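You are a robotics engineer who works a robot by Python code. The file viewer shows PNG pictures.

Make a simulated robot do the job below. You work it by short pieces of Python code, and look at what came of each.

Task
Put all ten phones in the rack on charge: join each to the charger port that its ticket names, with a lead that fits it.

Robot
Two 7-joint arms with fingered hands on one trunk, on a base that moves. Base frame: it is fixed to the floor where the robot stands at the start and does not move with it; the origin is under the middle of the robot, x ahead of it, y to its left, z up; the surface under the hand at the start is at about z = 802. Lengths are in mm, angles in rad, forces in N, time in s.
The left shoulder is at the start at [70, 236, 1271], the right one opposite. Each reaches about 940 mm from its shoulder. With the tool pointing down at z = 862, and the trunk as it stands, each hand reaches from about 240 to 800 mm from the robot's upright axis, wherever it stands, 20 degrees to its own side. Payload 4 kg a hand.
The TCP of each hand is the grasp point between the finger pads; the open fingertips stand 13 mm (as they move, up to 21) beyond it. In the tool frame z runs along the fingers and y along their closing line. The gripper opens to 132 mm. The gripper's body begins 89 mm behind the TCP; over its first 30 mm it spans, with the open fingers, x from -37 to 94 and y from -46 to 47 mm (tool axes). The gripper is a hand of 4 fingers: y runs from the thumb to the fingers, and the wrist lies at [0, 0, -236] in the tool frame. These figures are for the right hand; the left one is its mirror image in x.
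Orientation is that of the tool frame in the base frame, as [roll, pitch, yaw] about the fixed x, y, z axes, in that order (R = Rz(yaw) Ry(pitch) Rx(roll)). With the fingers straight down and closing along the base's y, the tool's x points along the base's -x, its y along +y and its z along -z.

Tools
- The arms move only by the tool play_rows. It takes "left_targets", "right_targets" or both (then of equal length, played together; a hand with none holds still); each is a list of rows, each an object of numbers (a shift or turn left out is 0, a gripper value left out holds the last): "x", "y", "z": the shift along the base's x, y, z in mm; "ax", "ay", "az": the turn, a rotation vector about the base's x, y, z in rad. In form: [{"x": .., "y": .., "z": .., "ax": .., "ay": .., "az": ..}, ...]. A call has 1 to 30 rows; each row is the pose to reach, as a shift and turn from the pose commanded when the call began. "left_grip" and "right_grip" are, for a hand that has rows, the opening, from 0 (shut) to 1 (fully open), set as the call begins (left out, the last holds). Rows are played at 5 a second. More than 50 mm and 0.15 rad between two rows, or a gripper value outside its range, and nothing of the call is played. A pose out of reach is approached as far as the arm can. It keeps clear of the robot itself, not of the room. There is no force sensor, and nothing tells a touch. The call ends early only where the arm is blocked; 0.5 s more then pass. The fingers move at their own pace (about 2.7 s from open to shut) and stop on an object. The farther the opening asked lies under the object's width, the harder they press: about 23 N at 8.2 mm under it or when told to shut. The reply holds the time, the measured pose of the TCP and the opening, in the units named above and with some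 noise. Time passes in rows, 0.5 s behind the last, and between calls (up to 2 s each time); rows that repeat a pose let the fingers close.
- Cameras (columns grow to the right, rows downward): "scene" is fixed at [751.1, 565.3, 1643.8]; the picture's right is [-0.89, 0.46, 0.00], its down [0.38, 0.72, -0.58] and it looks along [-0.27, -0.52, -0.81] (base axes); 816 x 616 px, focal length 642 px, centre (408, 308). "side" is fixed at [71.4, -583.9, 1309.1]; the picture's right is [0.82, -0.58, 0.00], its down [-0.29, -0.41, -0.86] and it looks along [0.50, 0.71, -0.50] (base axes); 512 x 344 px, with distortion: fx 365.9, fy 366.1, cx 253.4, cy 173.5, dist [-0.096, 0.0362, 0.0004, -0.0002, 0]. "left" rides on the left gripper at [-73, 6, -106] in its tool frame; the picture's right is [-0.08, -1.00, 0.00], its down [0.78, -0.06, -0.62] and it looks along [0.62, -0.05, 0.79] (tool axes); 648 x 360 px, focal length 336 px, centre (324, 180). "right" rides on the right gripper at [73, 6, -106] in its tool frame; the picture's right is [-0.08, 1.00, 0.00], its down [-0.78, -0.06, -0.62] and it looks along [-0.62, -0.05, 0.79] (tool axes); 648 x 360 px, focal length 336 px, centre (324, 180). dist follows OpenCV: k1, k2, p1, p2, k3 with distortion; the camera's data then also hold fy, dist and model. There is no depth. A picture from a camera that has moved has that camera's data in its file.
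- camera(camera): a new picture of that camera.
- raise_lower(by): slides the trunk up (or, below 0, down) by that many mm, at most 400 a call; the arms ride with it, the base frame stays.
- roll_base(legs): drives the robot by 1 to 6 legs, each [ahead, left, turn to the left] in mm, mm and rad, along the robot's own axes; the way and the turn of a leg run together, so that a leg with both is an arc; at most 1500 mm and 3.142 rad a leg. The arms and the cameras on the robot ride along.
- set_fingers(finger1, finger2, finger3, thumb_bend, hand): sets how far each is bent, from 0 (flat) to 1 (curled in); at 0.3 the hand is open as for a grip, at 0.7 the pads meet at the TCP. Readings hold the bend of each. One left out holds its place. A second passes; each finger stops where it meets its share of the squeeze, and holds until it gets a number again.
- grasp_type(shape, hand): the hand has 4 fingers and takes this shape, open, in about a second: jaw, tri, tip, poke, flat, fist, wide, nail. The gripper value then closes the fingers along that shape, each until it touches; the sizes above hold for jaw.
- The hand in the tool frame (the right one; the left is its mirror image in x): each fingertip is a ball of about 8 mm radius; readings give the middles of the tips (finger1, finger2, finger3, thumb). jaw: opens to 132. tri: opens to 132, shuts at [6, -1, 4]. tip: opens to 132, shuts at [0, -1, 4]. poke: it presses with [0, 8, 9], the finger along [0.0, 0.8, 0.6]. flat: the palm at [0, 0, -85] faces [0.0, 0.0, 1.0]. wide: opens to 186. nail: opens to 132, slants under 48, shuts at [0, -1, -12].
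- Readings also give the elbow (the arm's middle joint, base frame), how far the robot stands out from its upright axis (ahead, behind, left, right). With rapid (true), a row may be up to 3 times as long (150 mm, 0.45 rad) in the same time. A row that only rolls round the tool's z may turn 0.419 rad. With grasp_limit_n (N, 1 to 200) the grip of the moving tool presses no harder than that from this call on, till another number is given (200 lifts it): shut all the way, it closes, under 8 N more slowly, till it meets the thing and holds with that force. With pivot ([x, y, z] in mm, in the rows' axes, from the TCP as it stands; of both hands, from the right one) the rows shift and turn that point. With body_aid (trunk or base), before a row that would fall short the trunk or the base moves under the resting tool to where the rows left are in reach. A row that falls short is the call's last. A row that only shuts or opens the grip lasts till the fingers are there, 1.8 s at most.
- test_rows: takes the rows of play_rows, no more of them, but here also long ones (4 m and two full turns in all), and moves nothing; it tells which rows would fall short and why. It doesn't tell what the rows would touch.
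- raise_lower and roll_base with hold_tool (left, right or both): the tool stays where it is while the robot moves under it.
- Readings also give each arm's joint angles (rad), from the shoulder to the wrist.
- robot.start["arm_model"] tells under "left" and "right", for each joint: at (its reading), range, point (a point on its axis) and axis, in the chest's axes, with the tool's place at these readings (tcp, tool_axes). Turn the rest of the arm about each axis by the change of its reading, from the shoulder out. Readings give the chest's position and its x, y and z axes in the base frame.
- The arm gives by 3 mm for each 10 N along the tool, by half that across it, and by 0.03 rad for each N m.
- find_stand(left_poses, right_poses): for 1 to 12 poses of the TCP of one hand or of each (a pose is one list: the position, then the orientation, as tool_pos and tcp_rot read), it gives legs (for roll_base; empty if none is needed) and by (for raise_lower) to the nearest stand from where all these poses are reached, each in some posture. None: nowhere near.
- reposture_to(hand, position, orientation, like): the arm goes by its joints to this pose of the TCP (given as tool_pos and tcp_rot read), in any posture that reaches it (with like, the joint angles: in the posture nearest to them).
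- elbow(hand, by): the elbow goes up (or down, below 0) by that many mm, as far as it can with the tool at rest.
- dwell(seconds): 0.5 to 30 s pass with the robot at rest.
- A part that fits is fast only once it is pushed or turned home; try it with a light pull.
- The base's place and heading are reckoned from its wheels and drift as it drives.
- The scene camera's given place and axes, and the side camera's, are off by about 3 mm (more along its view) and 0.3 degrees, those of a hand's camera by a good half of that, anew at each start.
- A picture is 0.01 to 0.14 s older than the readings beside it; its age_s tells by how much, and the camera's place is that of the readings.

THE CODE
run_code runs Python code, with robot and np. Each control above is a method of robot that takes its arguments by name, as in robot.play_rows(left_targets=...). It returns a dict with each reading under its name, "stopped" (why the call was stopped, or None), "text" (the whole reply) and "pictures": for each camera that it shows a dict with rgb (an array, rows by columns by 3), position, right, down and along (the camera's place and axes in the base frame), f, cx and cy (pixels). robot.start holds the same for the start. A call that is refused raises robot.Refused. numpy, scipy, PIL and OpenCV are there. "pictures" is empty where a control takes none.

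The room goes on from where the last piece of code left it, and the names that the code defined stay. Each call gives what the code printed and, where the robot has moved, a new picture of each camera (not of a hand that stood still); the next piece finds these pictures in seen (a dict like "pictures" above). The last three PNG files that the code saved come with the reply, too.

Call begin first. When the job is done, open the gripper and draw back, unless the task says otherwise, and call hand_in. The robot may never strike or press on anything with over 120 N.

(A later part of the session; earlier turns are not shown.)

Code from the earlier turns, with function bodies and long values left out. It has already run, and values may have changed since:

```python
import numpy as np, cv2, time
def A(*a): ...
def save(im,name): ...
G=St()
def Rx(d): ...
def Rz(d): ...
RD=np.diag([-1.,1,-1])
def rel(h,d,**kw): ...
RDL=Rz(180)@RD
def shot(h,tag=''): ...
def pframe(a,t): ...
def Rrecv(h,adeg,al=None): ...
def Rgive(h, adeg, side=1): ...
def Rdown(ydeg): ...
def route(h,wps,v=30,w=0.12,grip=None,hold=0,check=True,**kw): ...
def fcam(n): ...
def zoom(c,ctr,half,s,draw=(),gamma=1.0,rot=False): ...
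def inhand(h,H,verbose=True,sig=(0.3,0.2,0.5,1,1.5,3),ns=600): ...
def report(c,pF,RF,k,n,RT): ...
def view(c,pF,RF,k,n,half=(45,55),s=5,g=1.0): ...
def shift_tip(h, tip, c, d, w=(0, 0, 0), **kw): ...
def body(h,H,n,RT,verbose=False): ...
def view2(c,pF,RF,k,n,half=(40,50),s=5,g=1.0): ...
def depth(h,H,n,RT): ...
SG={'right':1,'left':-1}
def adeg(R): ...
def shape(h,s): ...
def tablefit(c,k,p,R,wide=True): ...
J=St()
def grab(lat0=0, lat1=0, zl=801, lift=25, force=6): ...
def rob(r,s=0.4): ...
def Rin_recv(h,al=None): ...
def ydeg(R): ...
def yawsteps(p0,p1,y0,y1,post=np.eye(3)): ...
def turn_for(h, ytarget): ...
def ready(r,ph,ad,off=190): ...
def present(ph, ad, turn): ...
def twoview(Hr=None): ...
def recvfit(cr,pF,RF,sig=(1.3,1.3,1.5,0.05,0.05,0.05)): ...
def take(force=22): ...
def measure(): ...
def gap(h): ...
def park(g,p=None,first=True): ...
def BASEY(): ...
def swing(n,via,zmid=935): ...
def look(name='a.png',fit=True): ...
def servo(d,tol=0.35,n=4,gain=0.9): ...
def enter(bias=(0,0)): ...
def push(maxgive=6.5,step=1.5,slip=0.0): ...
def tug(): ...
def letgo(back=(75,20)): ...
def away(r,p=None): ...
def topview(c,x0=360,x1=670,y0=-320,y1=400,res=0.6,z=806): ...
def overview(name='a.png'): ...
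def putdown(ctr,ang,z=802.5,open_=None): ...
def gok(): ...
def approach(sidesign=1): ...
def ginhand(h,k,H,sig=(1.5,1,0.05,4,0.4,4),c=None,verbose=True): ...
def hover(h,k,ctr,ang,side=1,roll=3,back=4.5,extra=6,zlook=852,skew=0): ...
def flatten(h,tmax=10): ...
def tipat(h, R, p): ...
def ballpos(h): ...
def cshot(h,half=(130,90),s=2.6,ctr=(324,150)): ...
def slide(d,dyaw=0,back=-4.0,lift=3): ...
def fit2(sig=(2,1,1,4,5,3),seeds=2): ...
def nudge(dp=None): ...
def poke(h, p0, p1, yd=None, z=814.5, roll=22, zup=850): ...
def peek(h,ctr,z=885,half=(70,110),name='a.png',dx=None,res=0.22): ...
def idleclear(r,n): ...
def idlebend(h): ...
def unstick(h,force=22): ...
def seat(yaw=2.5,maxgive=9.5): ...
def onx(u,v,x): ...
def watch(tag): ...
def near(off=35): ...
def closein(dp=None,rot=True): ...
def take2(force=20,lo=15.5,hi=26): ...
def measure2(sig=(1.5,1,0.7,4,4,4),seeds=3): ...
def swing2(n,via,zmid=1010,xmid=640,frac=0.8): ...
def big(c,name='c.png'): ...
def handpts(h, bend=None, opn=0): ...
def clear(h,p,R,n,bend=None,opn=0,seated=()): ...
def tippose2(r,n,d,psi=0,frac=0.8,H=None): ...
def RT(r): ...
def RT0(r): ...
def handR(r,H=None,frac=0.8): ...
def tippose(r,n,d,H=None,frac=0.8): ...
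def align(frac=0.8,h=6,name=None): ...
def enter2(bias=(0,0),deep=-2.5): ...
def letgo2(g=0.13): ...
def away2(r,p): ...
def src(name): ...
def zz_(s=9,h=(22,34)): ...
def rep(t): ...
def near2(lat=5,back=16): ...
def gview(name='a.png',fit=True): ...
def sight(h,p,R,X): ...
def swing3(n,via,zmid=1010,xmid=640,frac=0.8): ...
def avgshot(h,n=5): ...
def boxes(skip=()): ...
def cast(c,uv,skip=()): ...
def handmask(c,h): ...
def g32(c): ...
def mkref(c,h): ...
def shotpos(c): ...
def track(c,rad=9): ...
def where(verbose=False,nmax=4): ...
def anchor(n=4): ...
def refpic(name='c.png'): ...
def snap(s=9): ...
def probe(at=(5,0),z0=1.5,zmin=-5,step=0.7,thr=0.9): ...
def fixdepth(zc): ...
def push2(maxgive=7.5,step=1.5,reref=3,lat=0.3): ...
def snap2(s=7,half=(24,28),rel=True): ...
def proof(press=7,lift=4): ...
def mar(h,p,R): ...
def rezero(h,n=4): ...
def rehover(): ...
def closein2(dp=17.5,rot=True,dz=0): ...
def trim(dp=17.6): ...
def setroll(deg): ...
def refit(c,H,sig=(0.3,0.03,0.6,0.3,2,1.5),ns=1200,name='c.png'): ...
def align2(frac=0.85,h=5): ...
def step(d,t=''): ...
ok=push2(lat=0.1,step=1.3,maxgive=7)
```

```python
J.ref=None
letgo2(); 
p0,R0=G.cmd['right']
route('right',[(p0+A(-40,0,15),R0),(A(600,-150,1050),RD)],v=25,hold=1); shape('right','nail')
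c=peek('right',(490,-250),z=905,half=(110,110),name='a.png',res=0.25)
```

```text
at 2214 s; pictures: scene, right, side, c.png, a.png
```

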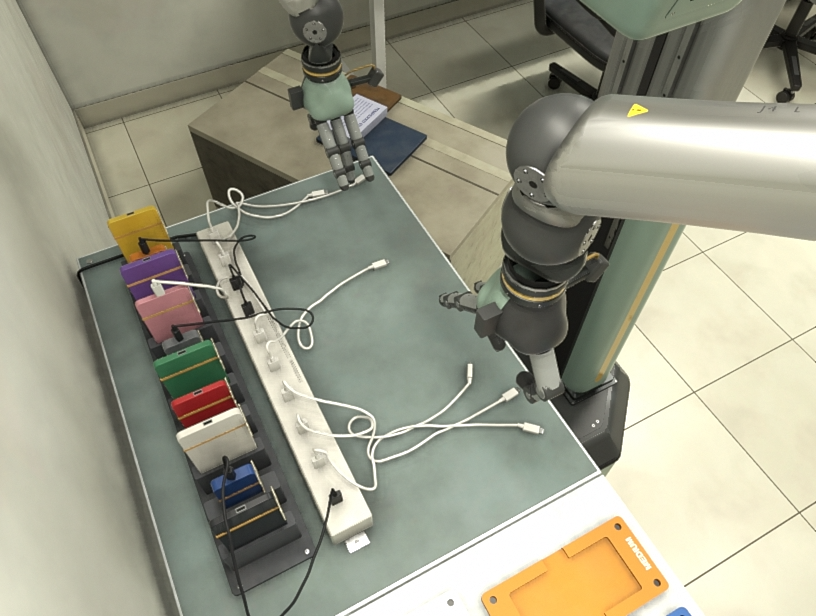

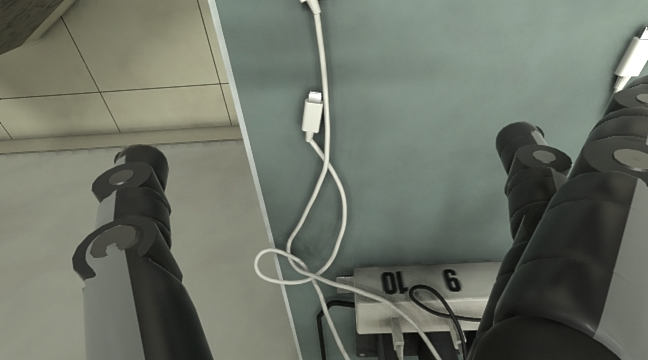

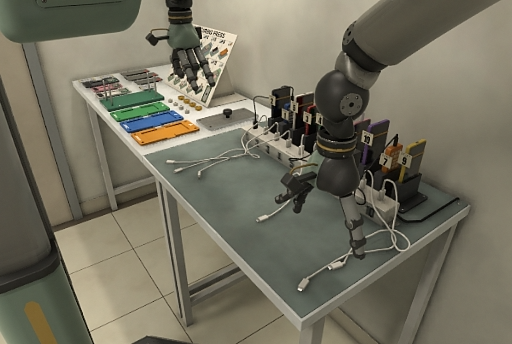

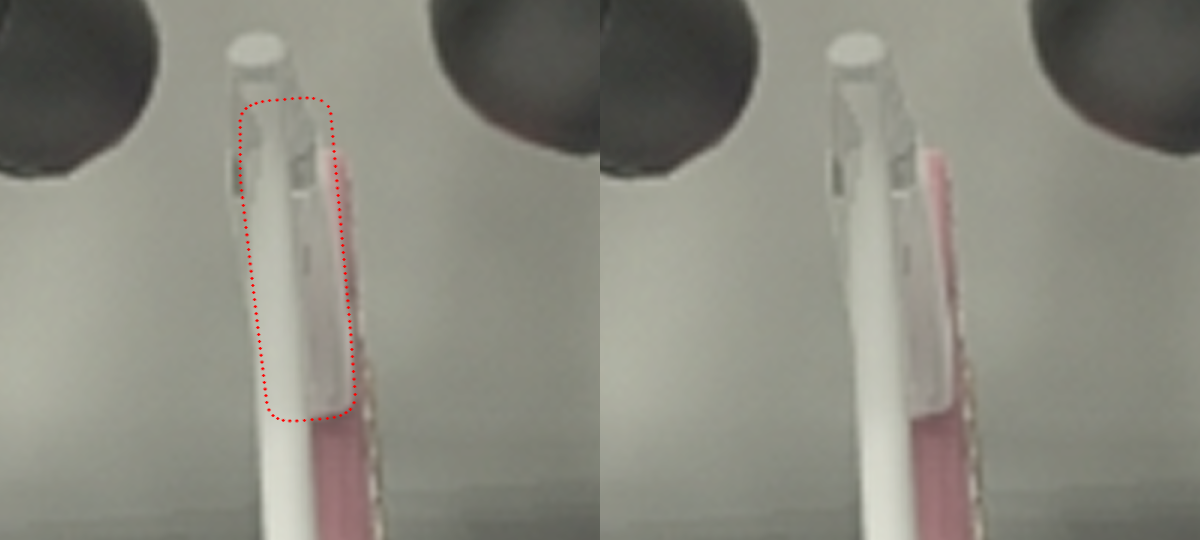

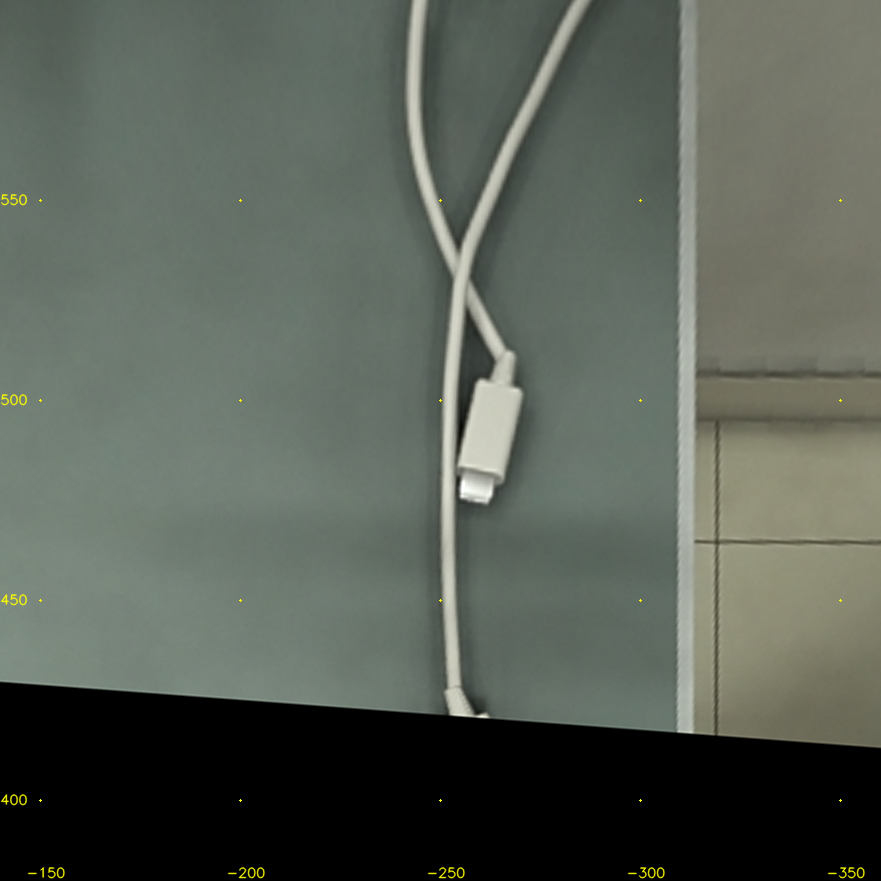

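```python
route('right',[(A(600,-275,900),RD)],v=20,hold=2,grip=0.9); c1=shot('right')
route('right',[(A(625,-300,905),Rdown(150))],v=20,hold=2); c2=shot('right')
ctr=A(635,-280,820)
save(np.hstack([zoom(c1,ctr,(130,120),3.5),zoom(c2,ctr,(130,120),3.5)]),'a.png')
save(zoom(fcam('side'),A(620,-250,830),(70,60),7),'b.png')
```

```text
at 2219 s; pictures: scene, right, side, a.png, b.png
```

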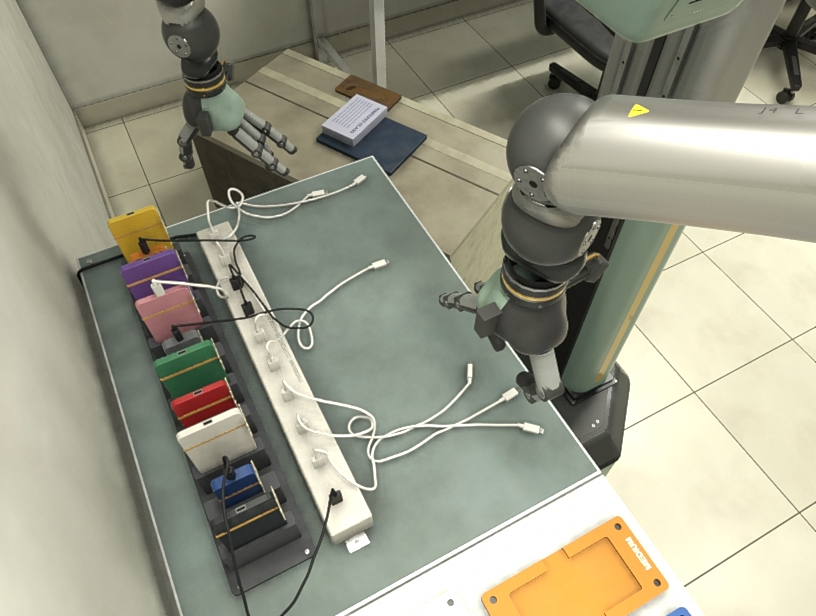

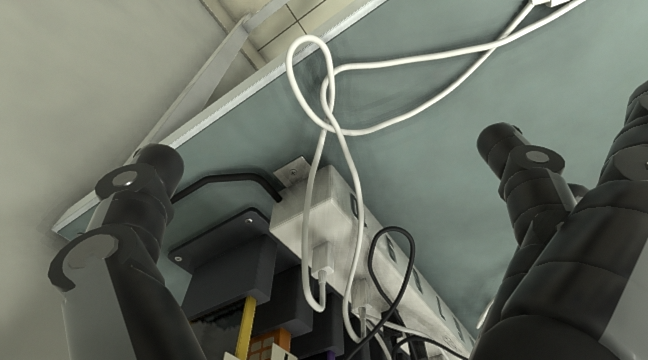

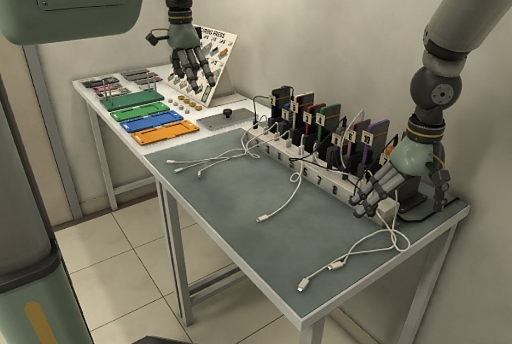

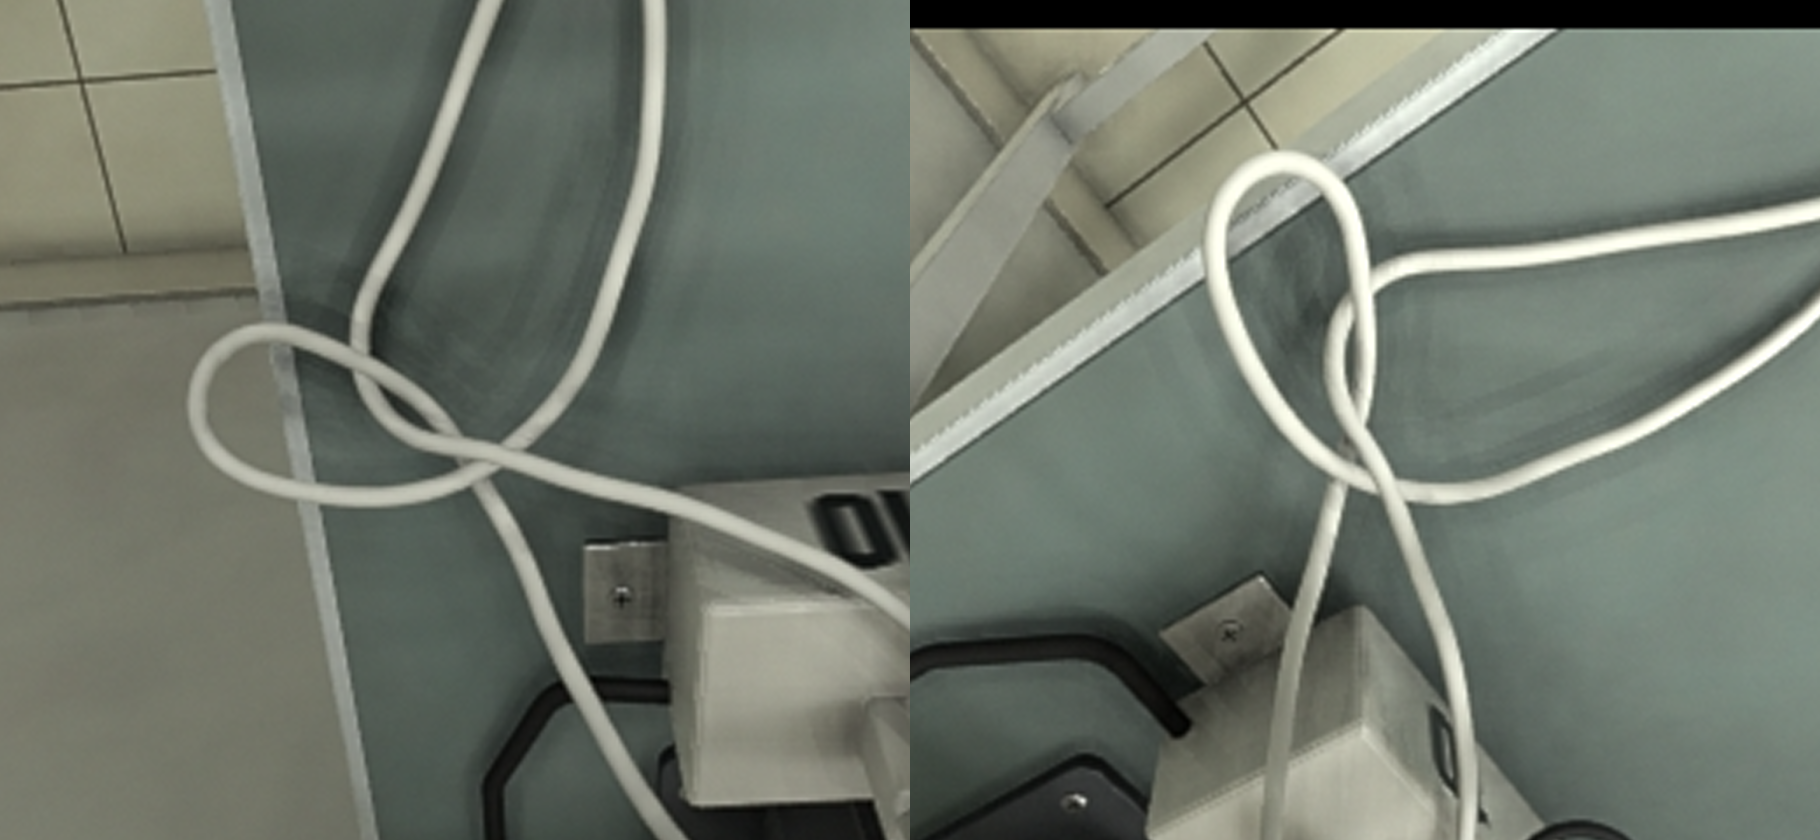

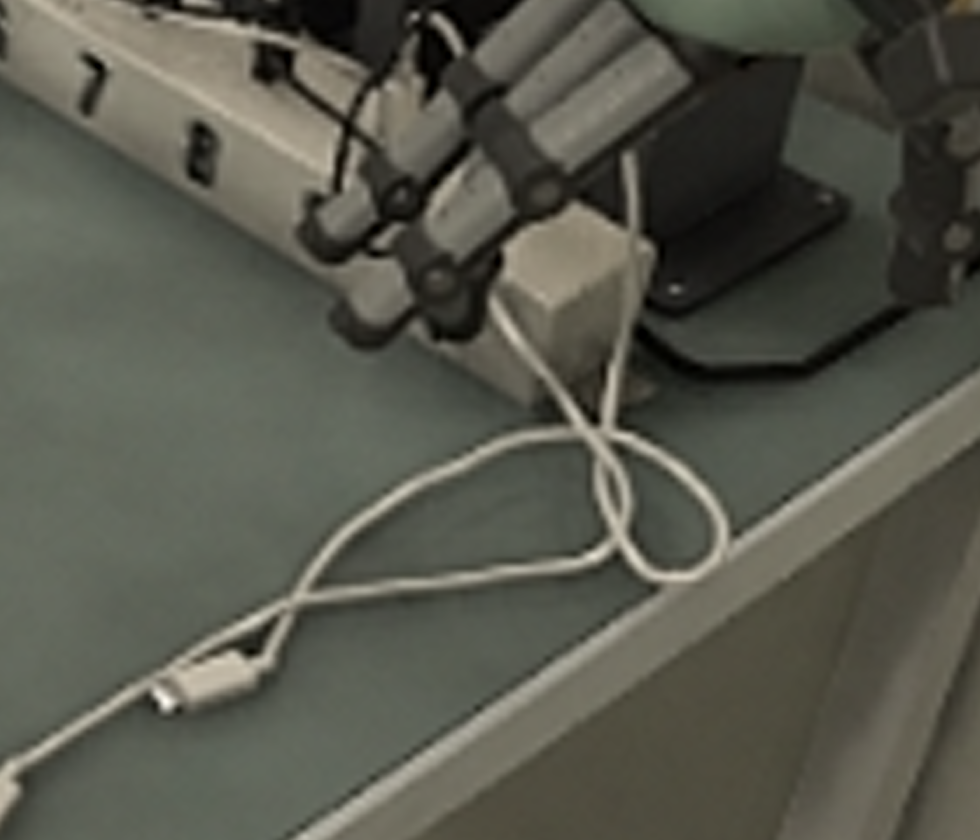

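```python
route('right',[(A(560,-330,1000),RD)],v=25)
B0=A(122,9,0)
for th in (0,-0.14,-0.22,-0.3):
    T=Rz(-np.degrees(th))
    f=lambda h,p,R:(mar(h,B0+T@(A(p)-B0),T@R) or [None])[0]
    print(th,'A',f('left',(402,-260,802),Rgive('left',205,1)),'B',f('left',(488,-262,802),Rgive('left',168,1)),'present',f('left',(470,-190,940),Rgive('left',55,1)),f('right',(470,-190,940),Rrecv('right',55)))
```

```text
0 A None B None present 0.09 0.32
-0.14 A 0.05 B None present 0.15 0.45
-0.22 A 0.05 B 0.05 present 0.16 0.53
-0.3 A 0.05 B 0.05 present 0.25 0.61
at 2221 s; pictures: scene, right, side
```

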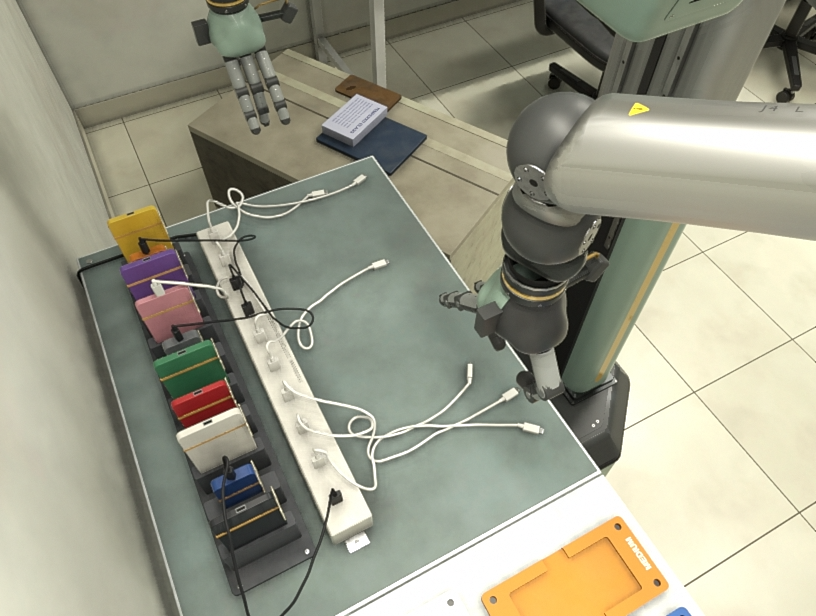

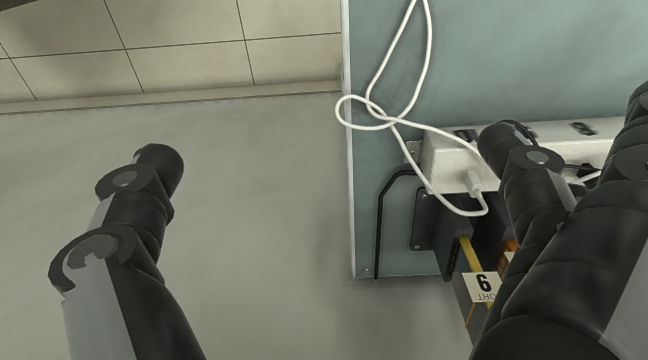

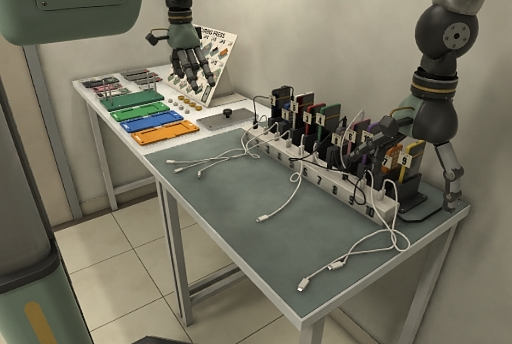

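```python
try: hover('right','c',(409,-259),203,side=1,roll=3,back=6,extra=6)
except RuntimeError as e: print(e)
print(J.err)
```

```text
look [ 398.66 -263.98  804.01] 201.3108326532615 7.11
hover [ 400.82 -264.82  804.02] 201.12964503904513 6.5 [-1.7   1.6   0.   -0.3  -0.08 -0.18]
[ 1.15 -0.5   1.4 ]
at 2227 s; pictures: scene, right, side, a.png
```

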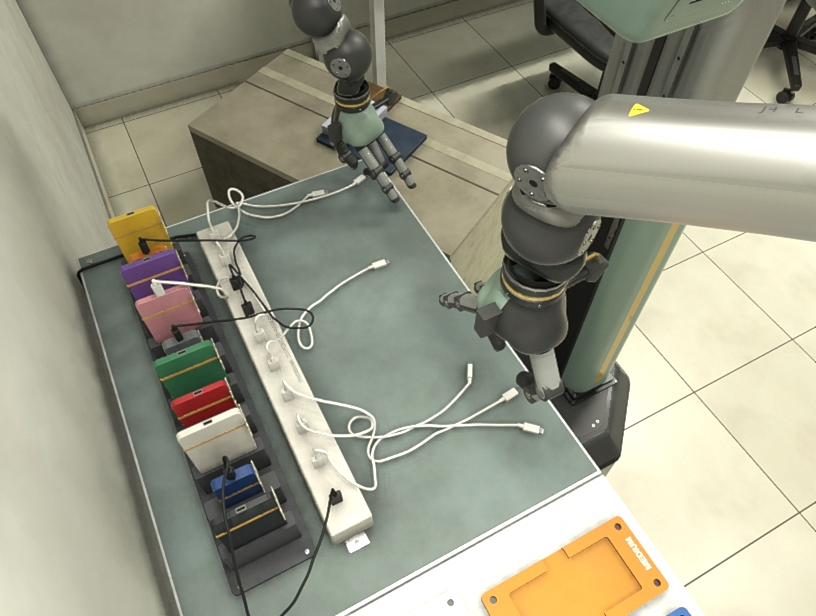

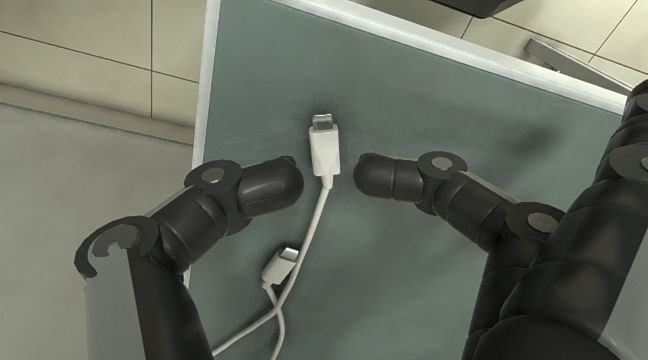

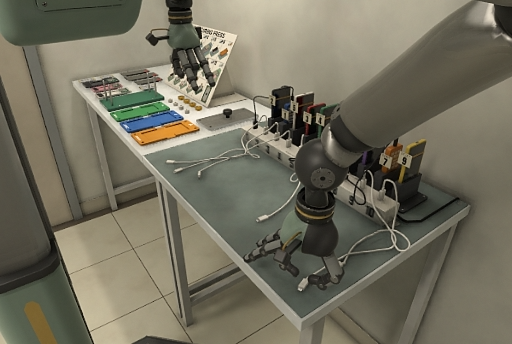

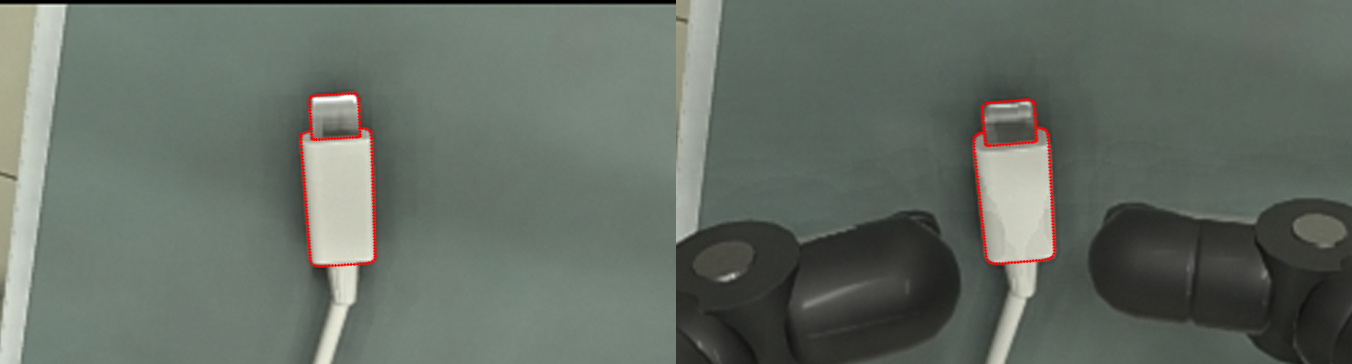

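```python
print(mar('left',A(405,-126,802),Rgive('left',195,1)))
rehover(); grab(); print(gok())
if gok():
    putdown((412,-128),195); rel('right',A(20,-60,60),v=20,hold=1); overview('c.png')
```

```text
(0.1, [1.09, -0.3, -2.15, 1.31, -1.05, -0.34, 1.93])
hover [ 401.64 -263.92  804.02] 201.09390847161902 6.61 [-1.09 -0.54  0.   -0.11 -0.1  -0.04]
err [1.69 0.96 0.8 ]
landed z 800.4
closed 7.4 z 800.8
in giver [ 5.81 -0.5  -1.47] rot [-0.5   0.11  0.04] 4.58 w 6.2
True
at 2256 s; pictures: scene, right, side, a.png, b.png, c.png
```

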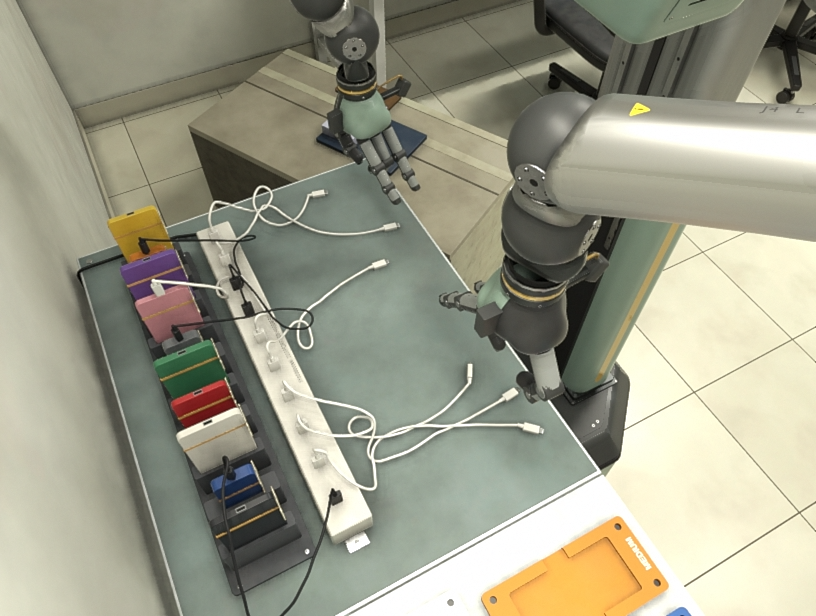

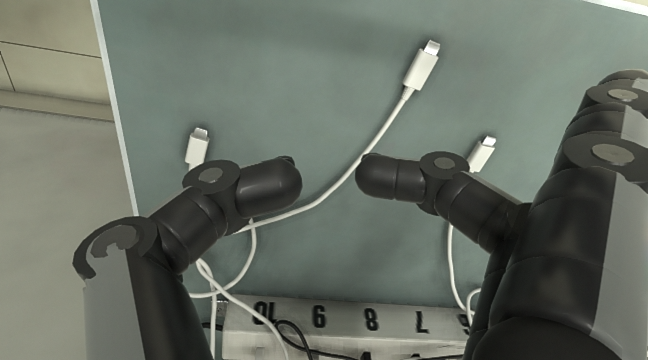

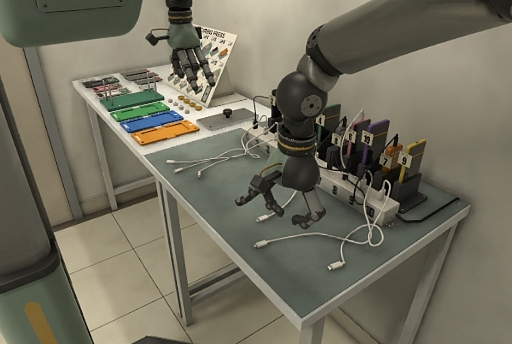

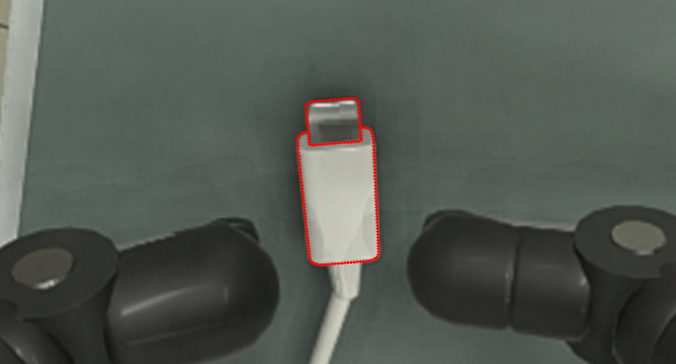

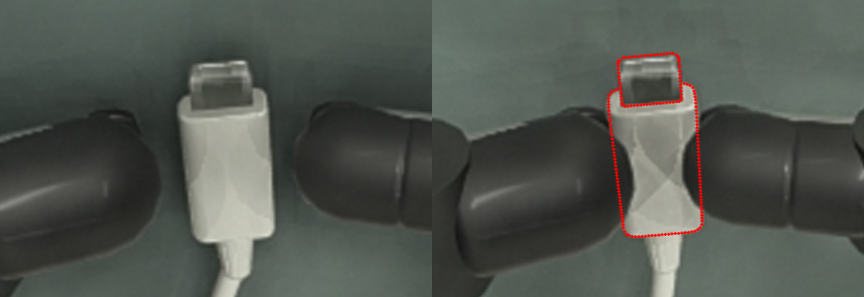

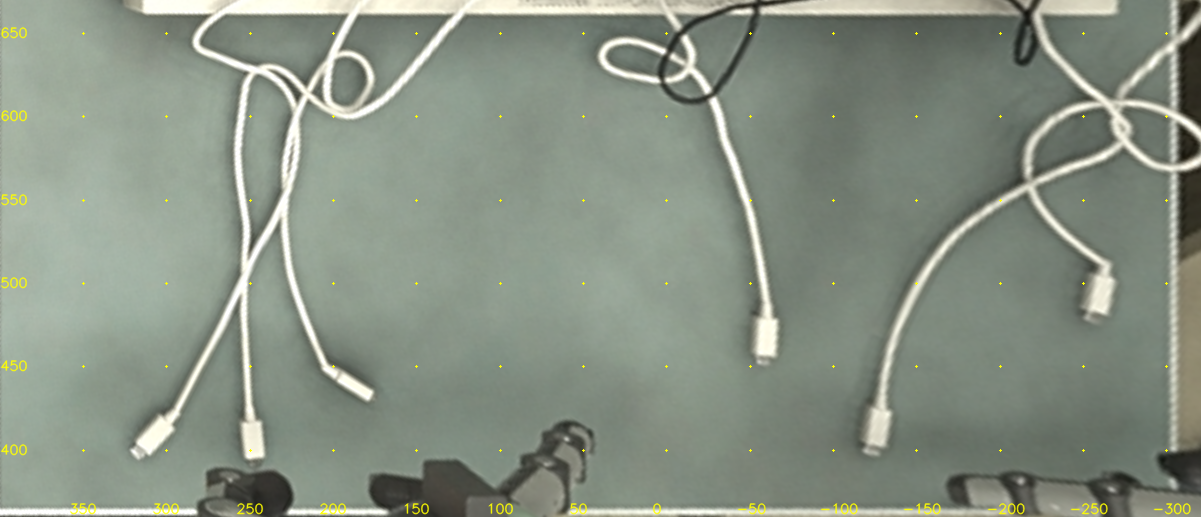

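```python
route('right',[(A(480,-340,1030),RD)],v=30)
route('left',[(A(470,40,960),RDL)],v=30)
try: hover('left','c',(413,-128),173,side=1,roll=3,back=5.2,extra=6)
except RuntimeError as e: print(e)
print(J.err)
if J.s>4: rehover(); grab(); print(gok())
```

```text
look [ 403.16 -125.2   804.02] 170.31674218906093 6.06
hover [ 404.19 -127.26  804.  ] 170.51544526876202 5.43 [-1.36  1.82  0.01  0.35  0.08  0.2 ]
[-0.09  1.17  2.1 ]
hover [ 404.36 -125.49  804.03] 170.29398135366898 5.66 [ 0.12 -1.73  0.    0.12 -0.13 -0.22]
err [ 1.68  2.41 -0.1 ]
landed z 800.5
closed 7.3 z 801.7
in giver [-4.89 -1.63 -1.54] rot [ 2.21 -0.04  0.11] 3.79 w 6.5
True
at 2273 s; pictures: scene, right, left, side, a.png, b.png
```

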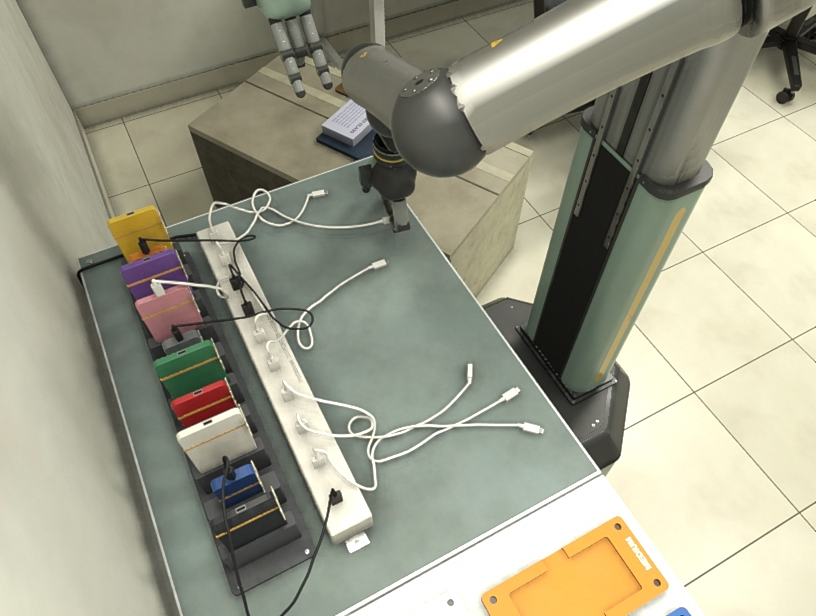

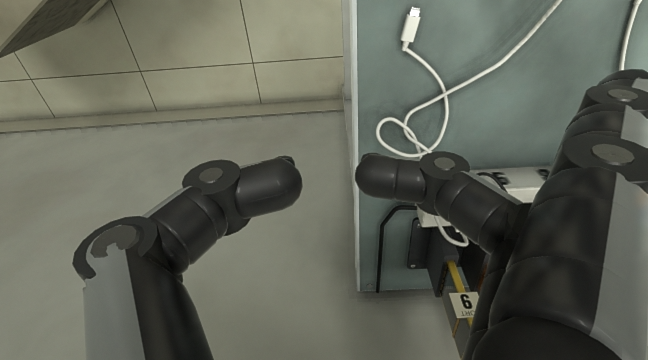

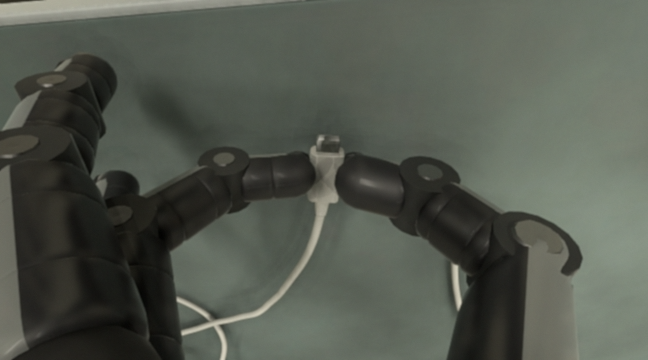

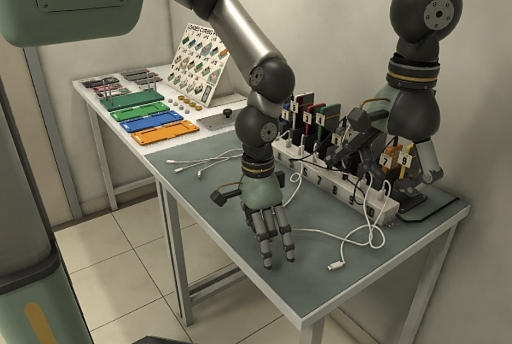

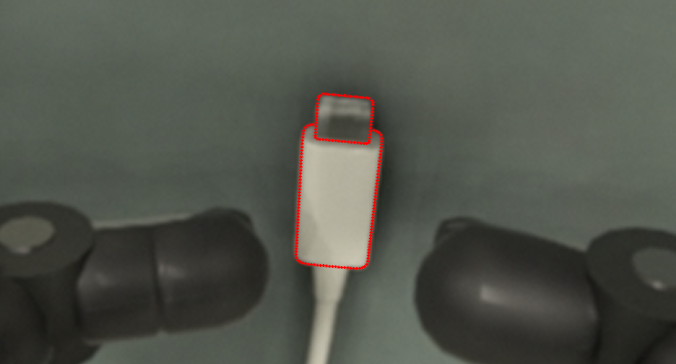

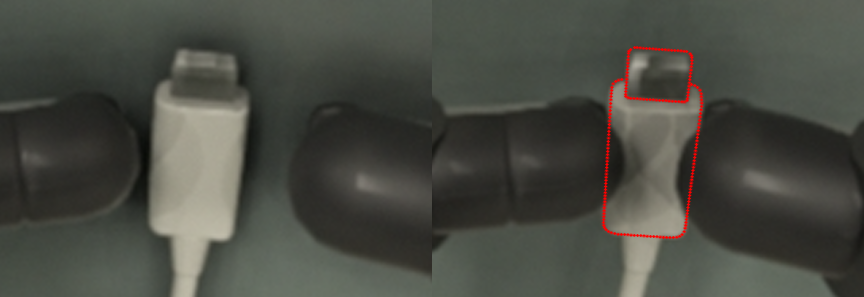

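```python
ph=(470,-125,940)
ready('right',ph,55)
present(ph,55,-1)
gview('b.png'); print(G.last['left_width'])
```

```text
in giver [-5.08 -1.65 -1.58] rot [ 1.22 -0.63 -0.64] 3.56 w 6.5
6.5
at 2290 s; pictures: scene, right, left, side, b.png
```

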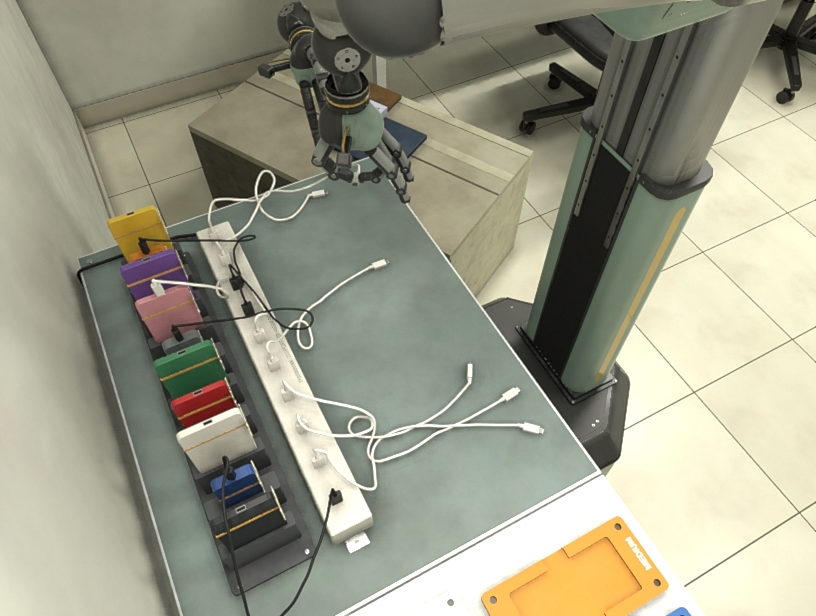

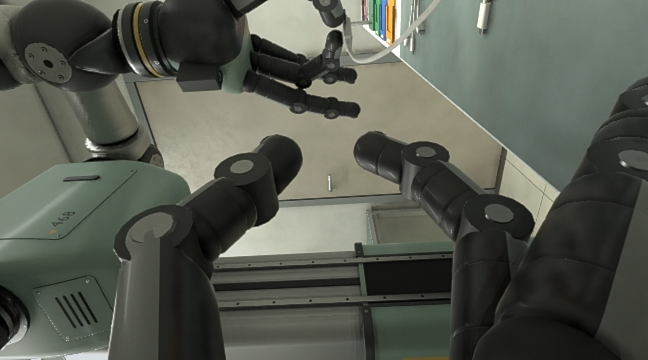

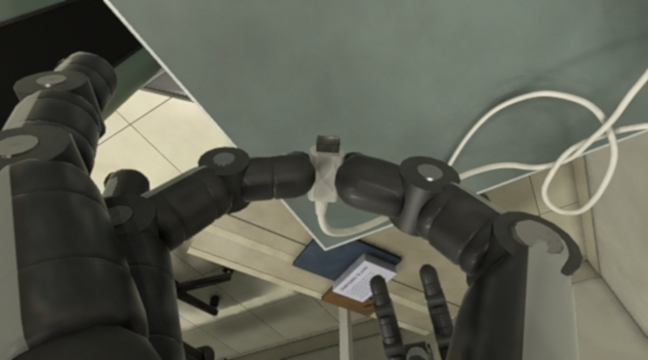

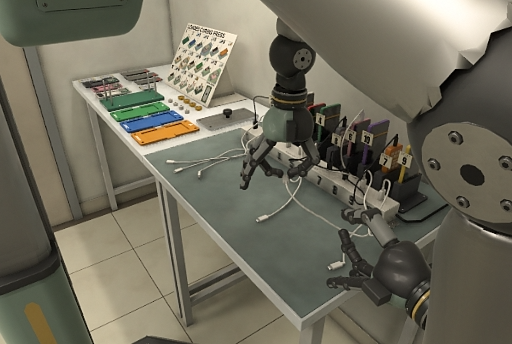

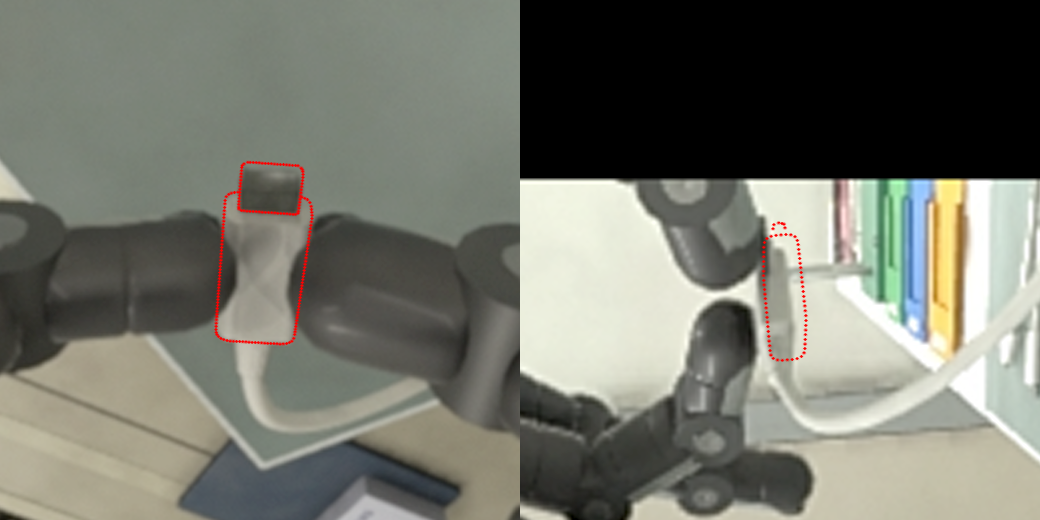

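```python
def resetroll():
    sx=J.side*SG[J.h]; Rin=Rx(J.roll)@pframe([sx,0,0],[0,0,-1]); J.Hg['R']=pframe(J.Hg['R'][:,0],Rin[:,2]-J.Hg['R'][:,0]*(Rin[:,2]@J.Hg['R'][:,0]))
resetroll(); near2(lat=7); fit2(sig=(1.5,1,1.5,3,4,3))
```

```text
fit2 [-0.09 -0.03 -0.05  0.69 -0.16  0.47  0.42  0.09  0.54] 3.74 giver [-4.98 -1.63 -1.54] pinch in plug [-33.22   1.35  -0.77] rot [0.34 0.01 0.28]
at 2294 s; pictures: scene, right, side, a.png
```

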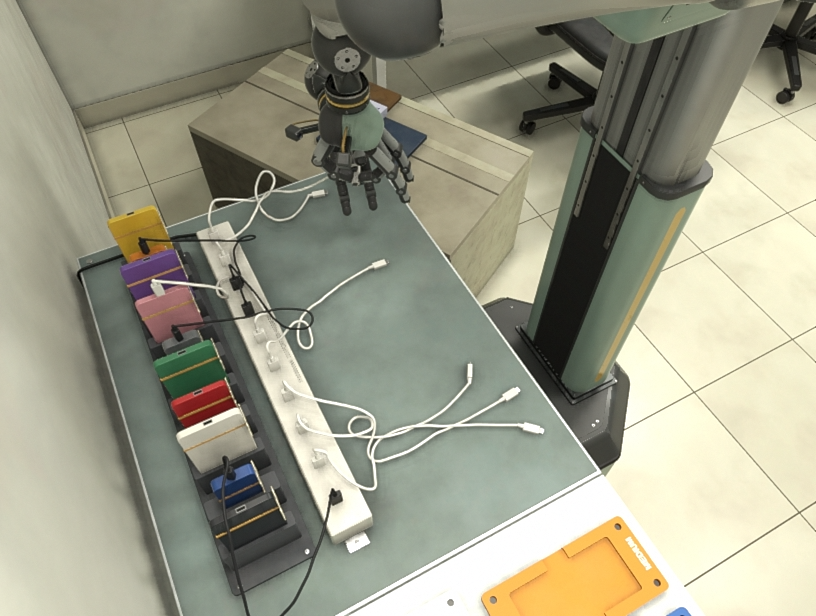

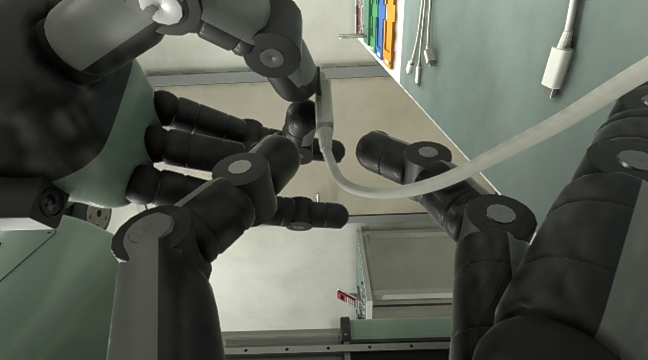

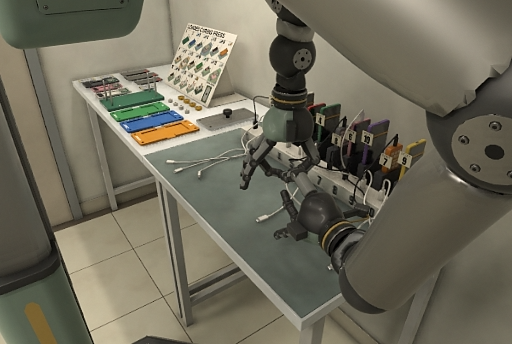

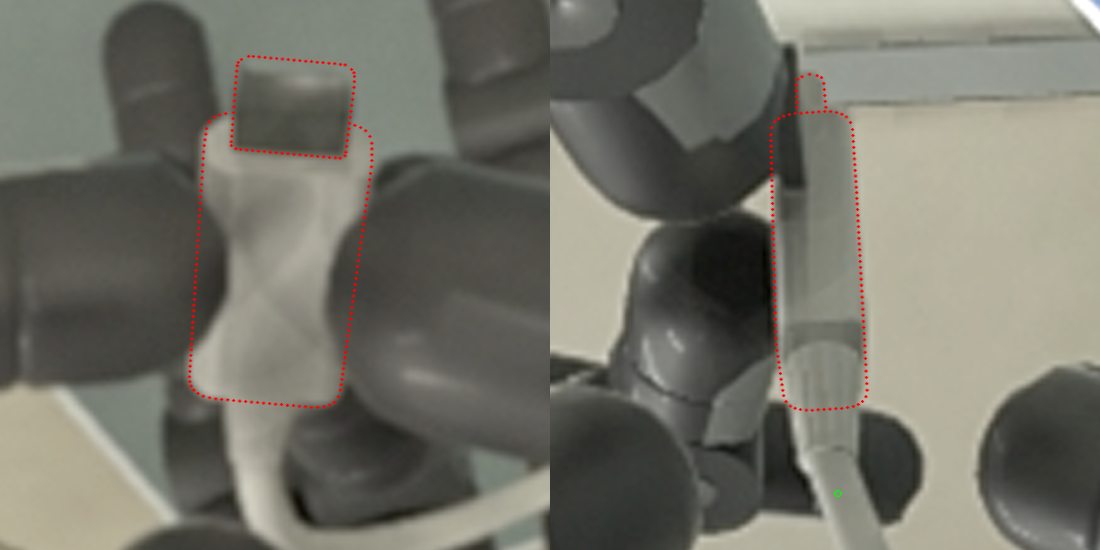

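```python
closein2(17.8,rot=False); fit2(sig=(1.5,1,1,2,4,3))
```

```text
closein [15.42 -1.35  0.77]
fit2 [ 0.19  0.74 -0.41 -0.71 -0.78  0.29 -0.48 -1.04  0.65] 3.64 giver [-5.17 -0.89 -1.16] pinch in plug [-16.43   0.59   0.77] rot [-0.42 -0.79  0.58]
at 2296 s; pictures: scene, right, side, a.png
```

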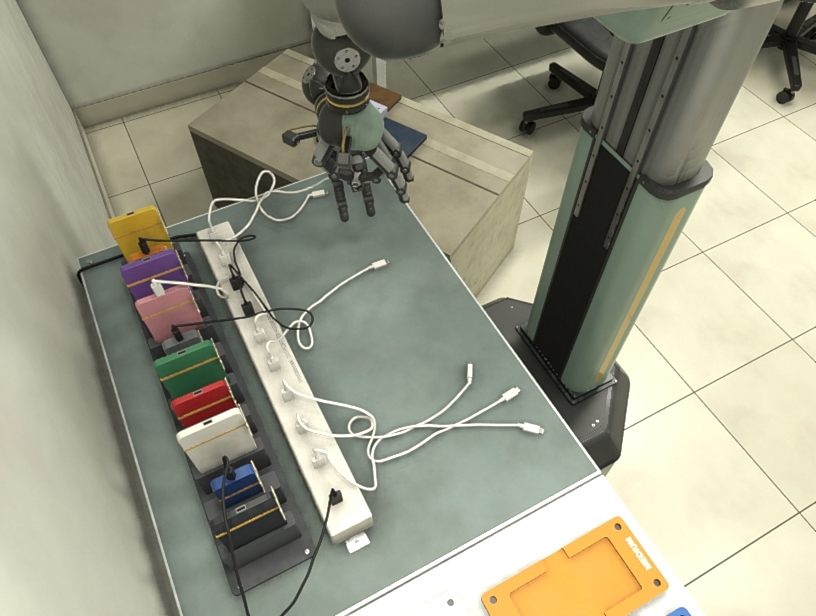

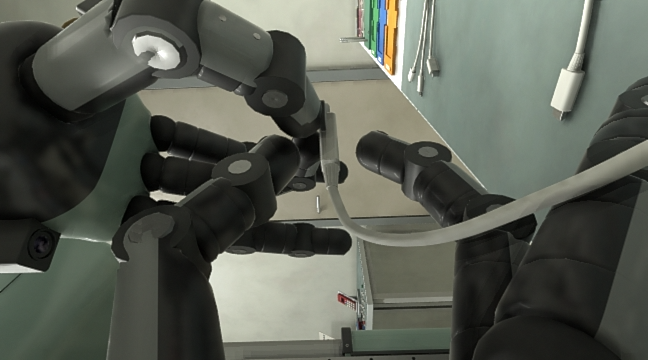

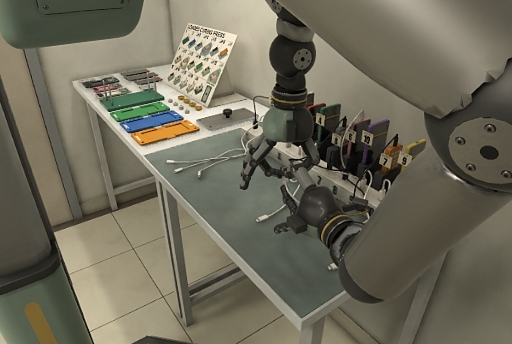

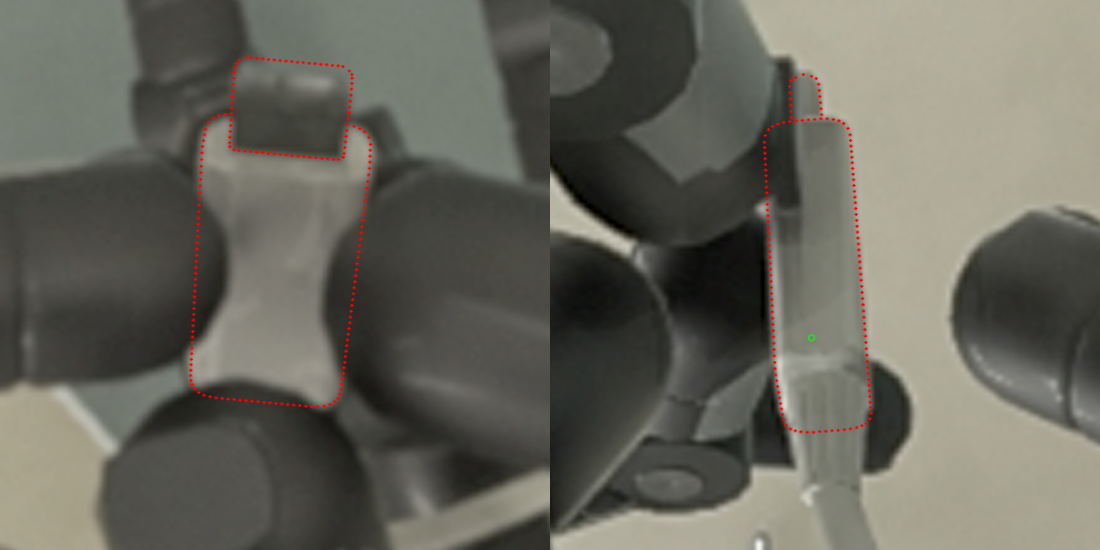

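```python
trim(17.4); take2()
```

```text
trim [-0.97 -0.59 -0.39]
receiver gap 19.0 [[22.5, 78.1, 4.4], [0.0, 8.3, 4.3], [-23.5, 78.2, 2.6], [0.2, -10.7, 3.5]]
receiver gap 17.0 [[22.8, 78.3, 2.9], [0.0, 8.3, 4.3], [-23.5, 78.2, 2.6], [-0.3, -8.7, 3.1]]
in receiver [17.26 -0.36 -1.3 ] rot [ 0.14 -3.3   0.25] rel [ 1.08 -0.39  1.17] 3.21
at 2305 s; pictures: scene, right, left, side, c.png, b.png
```

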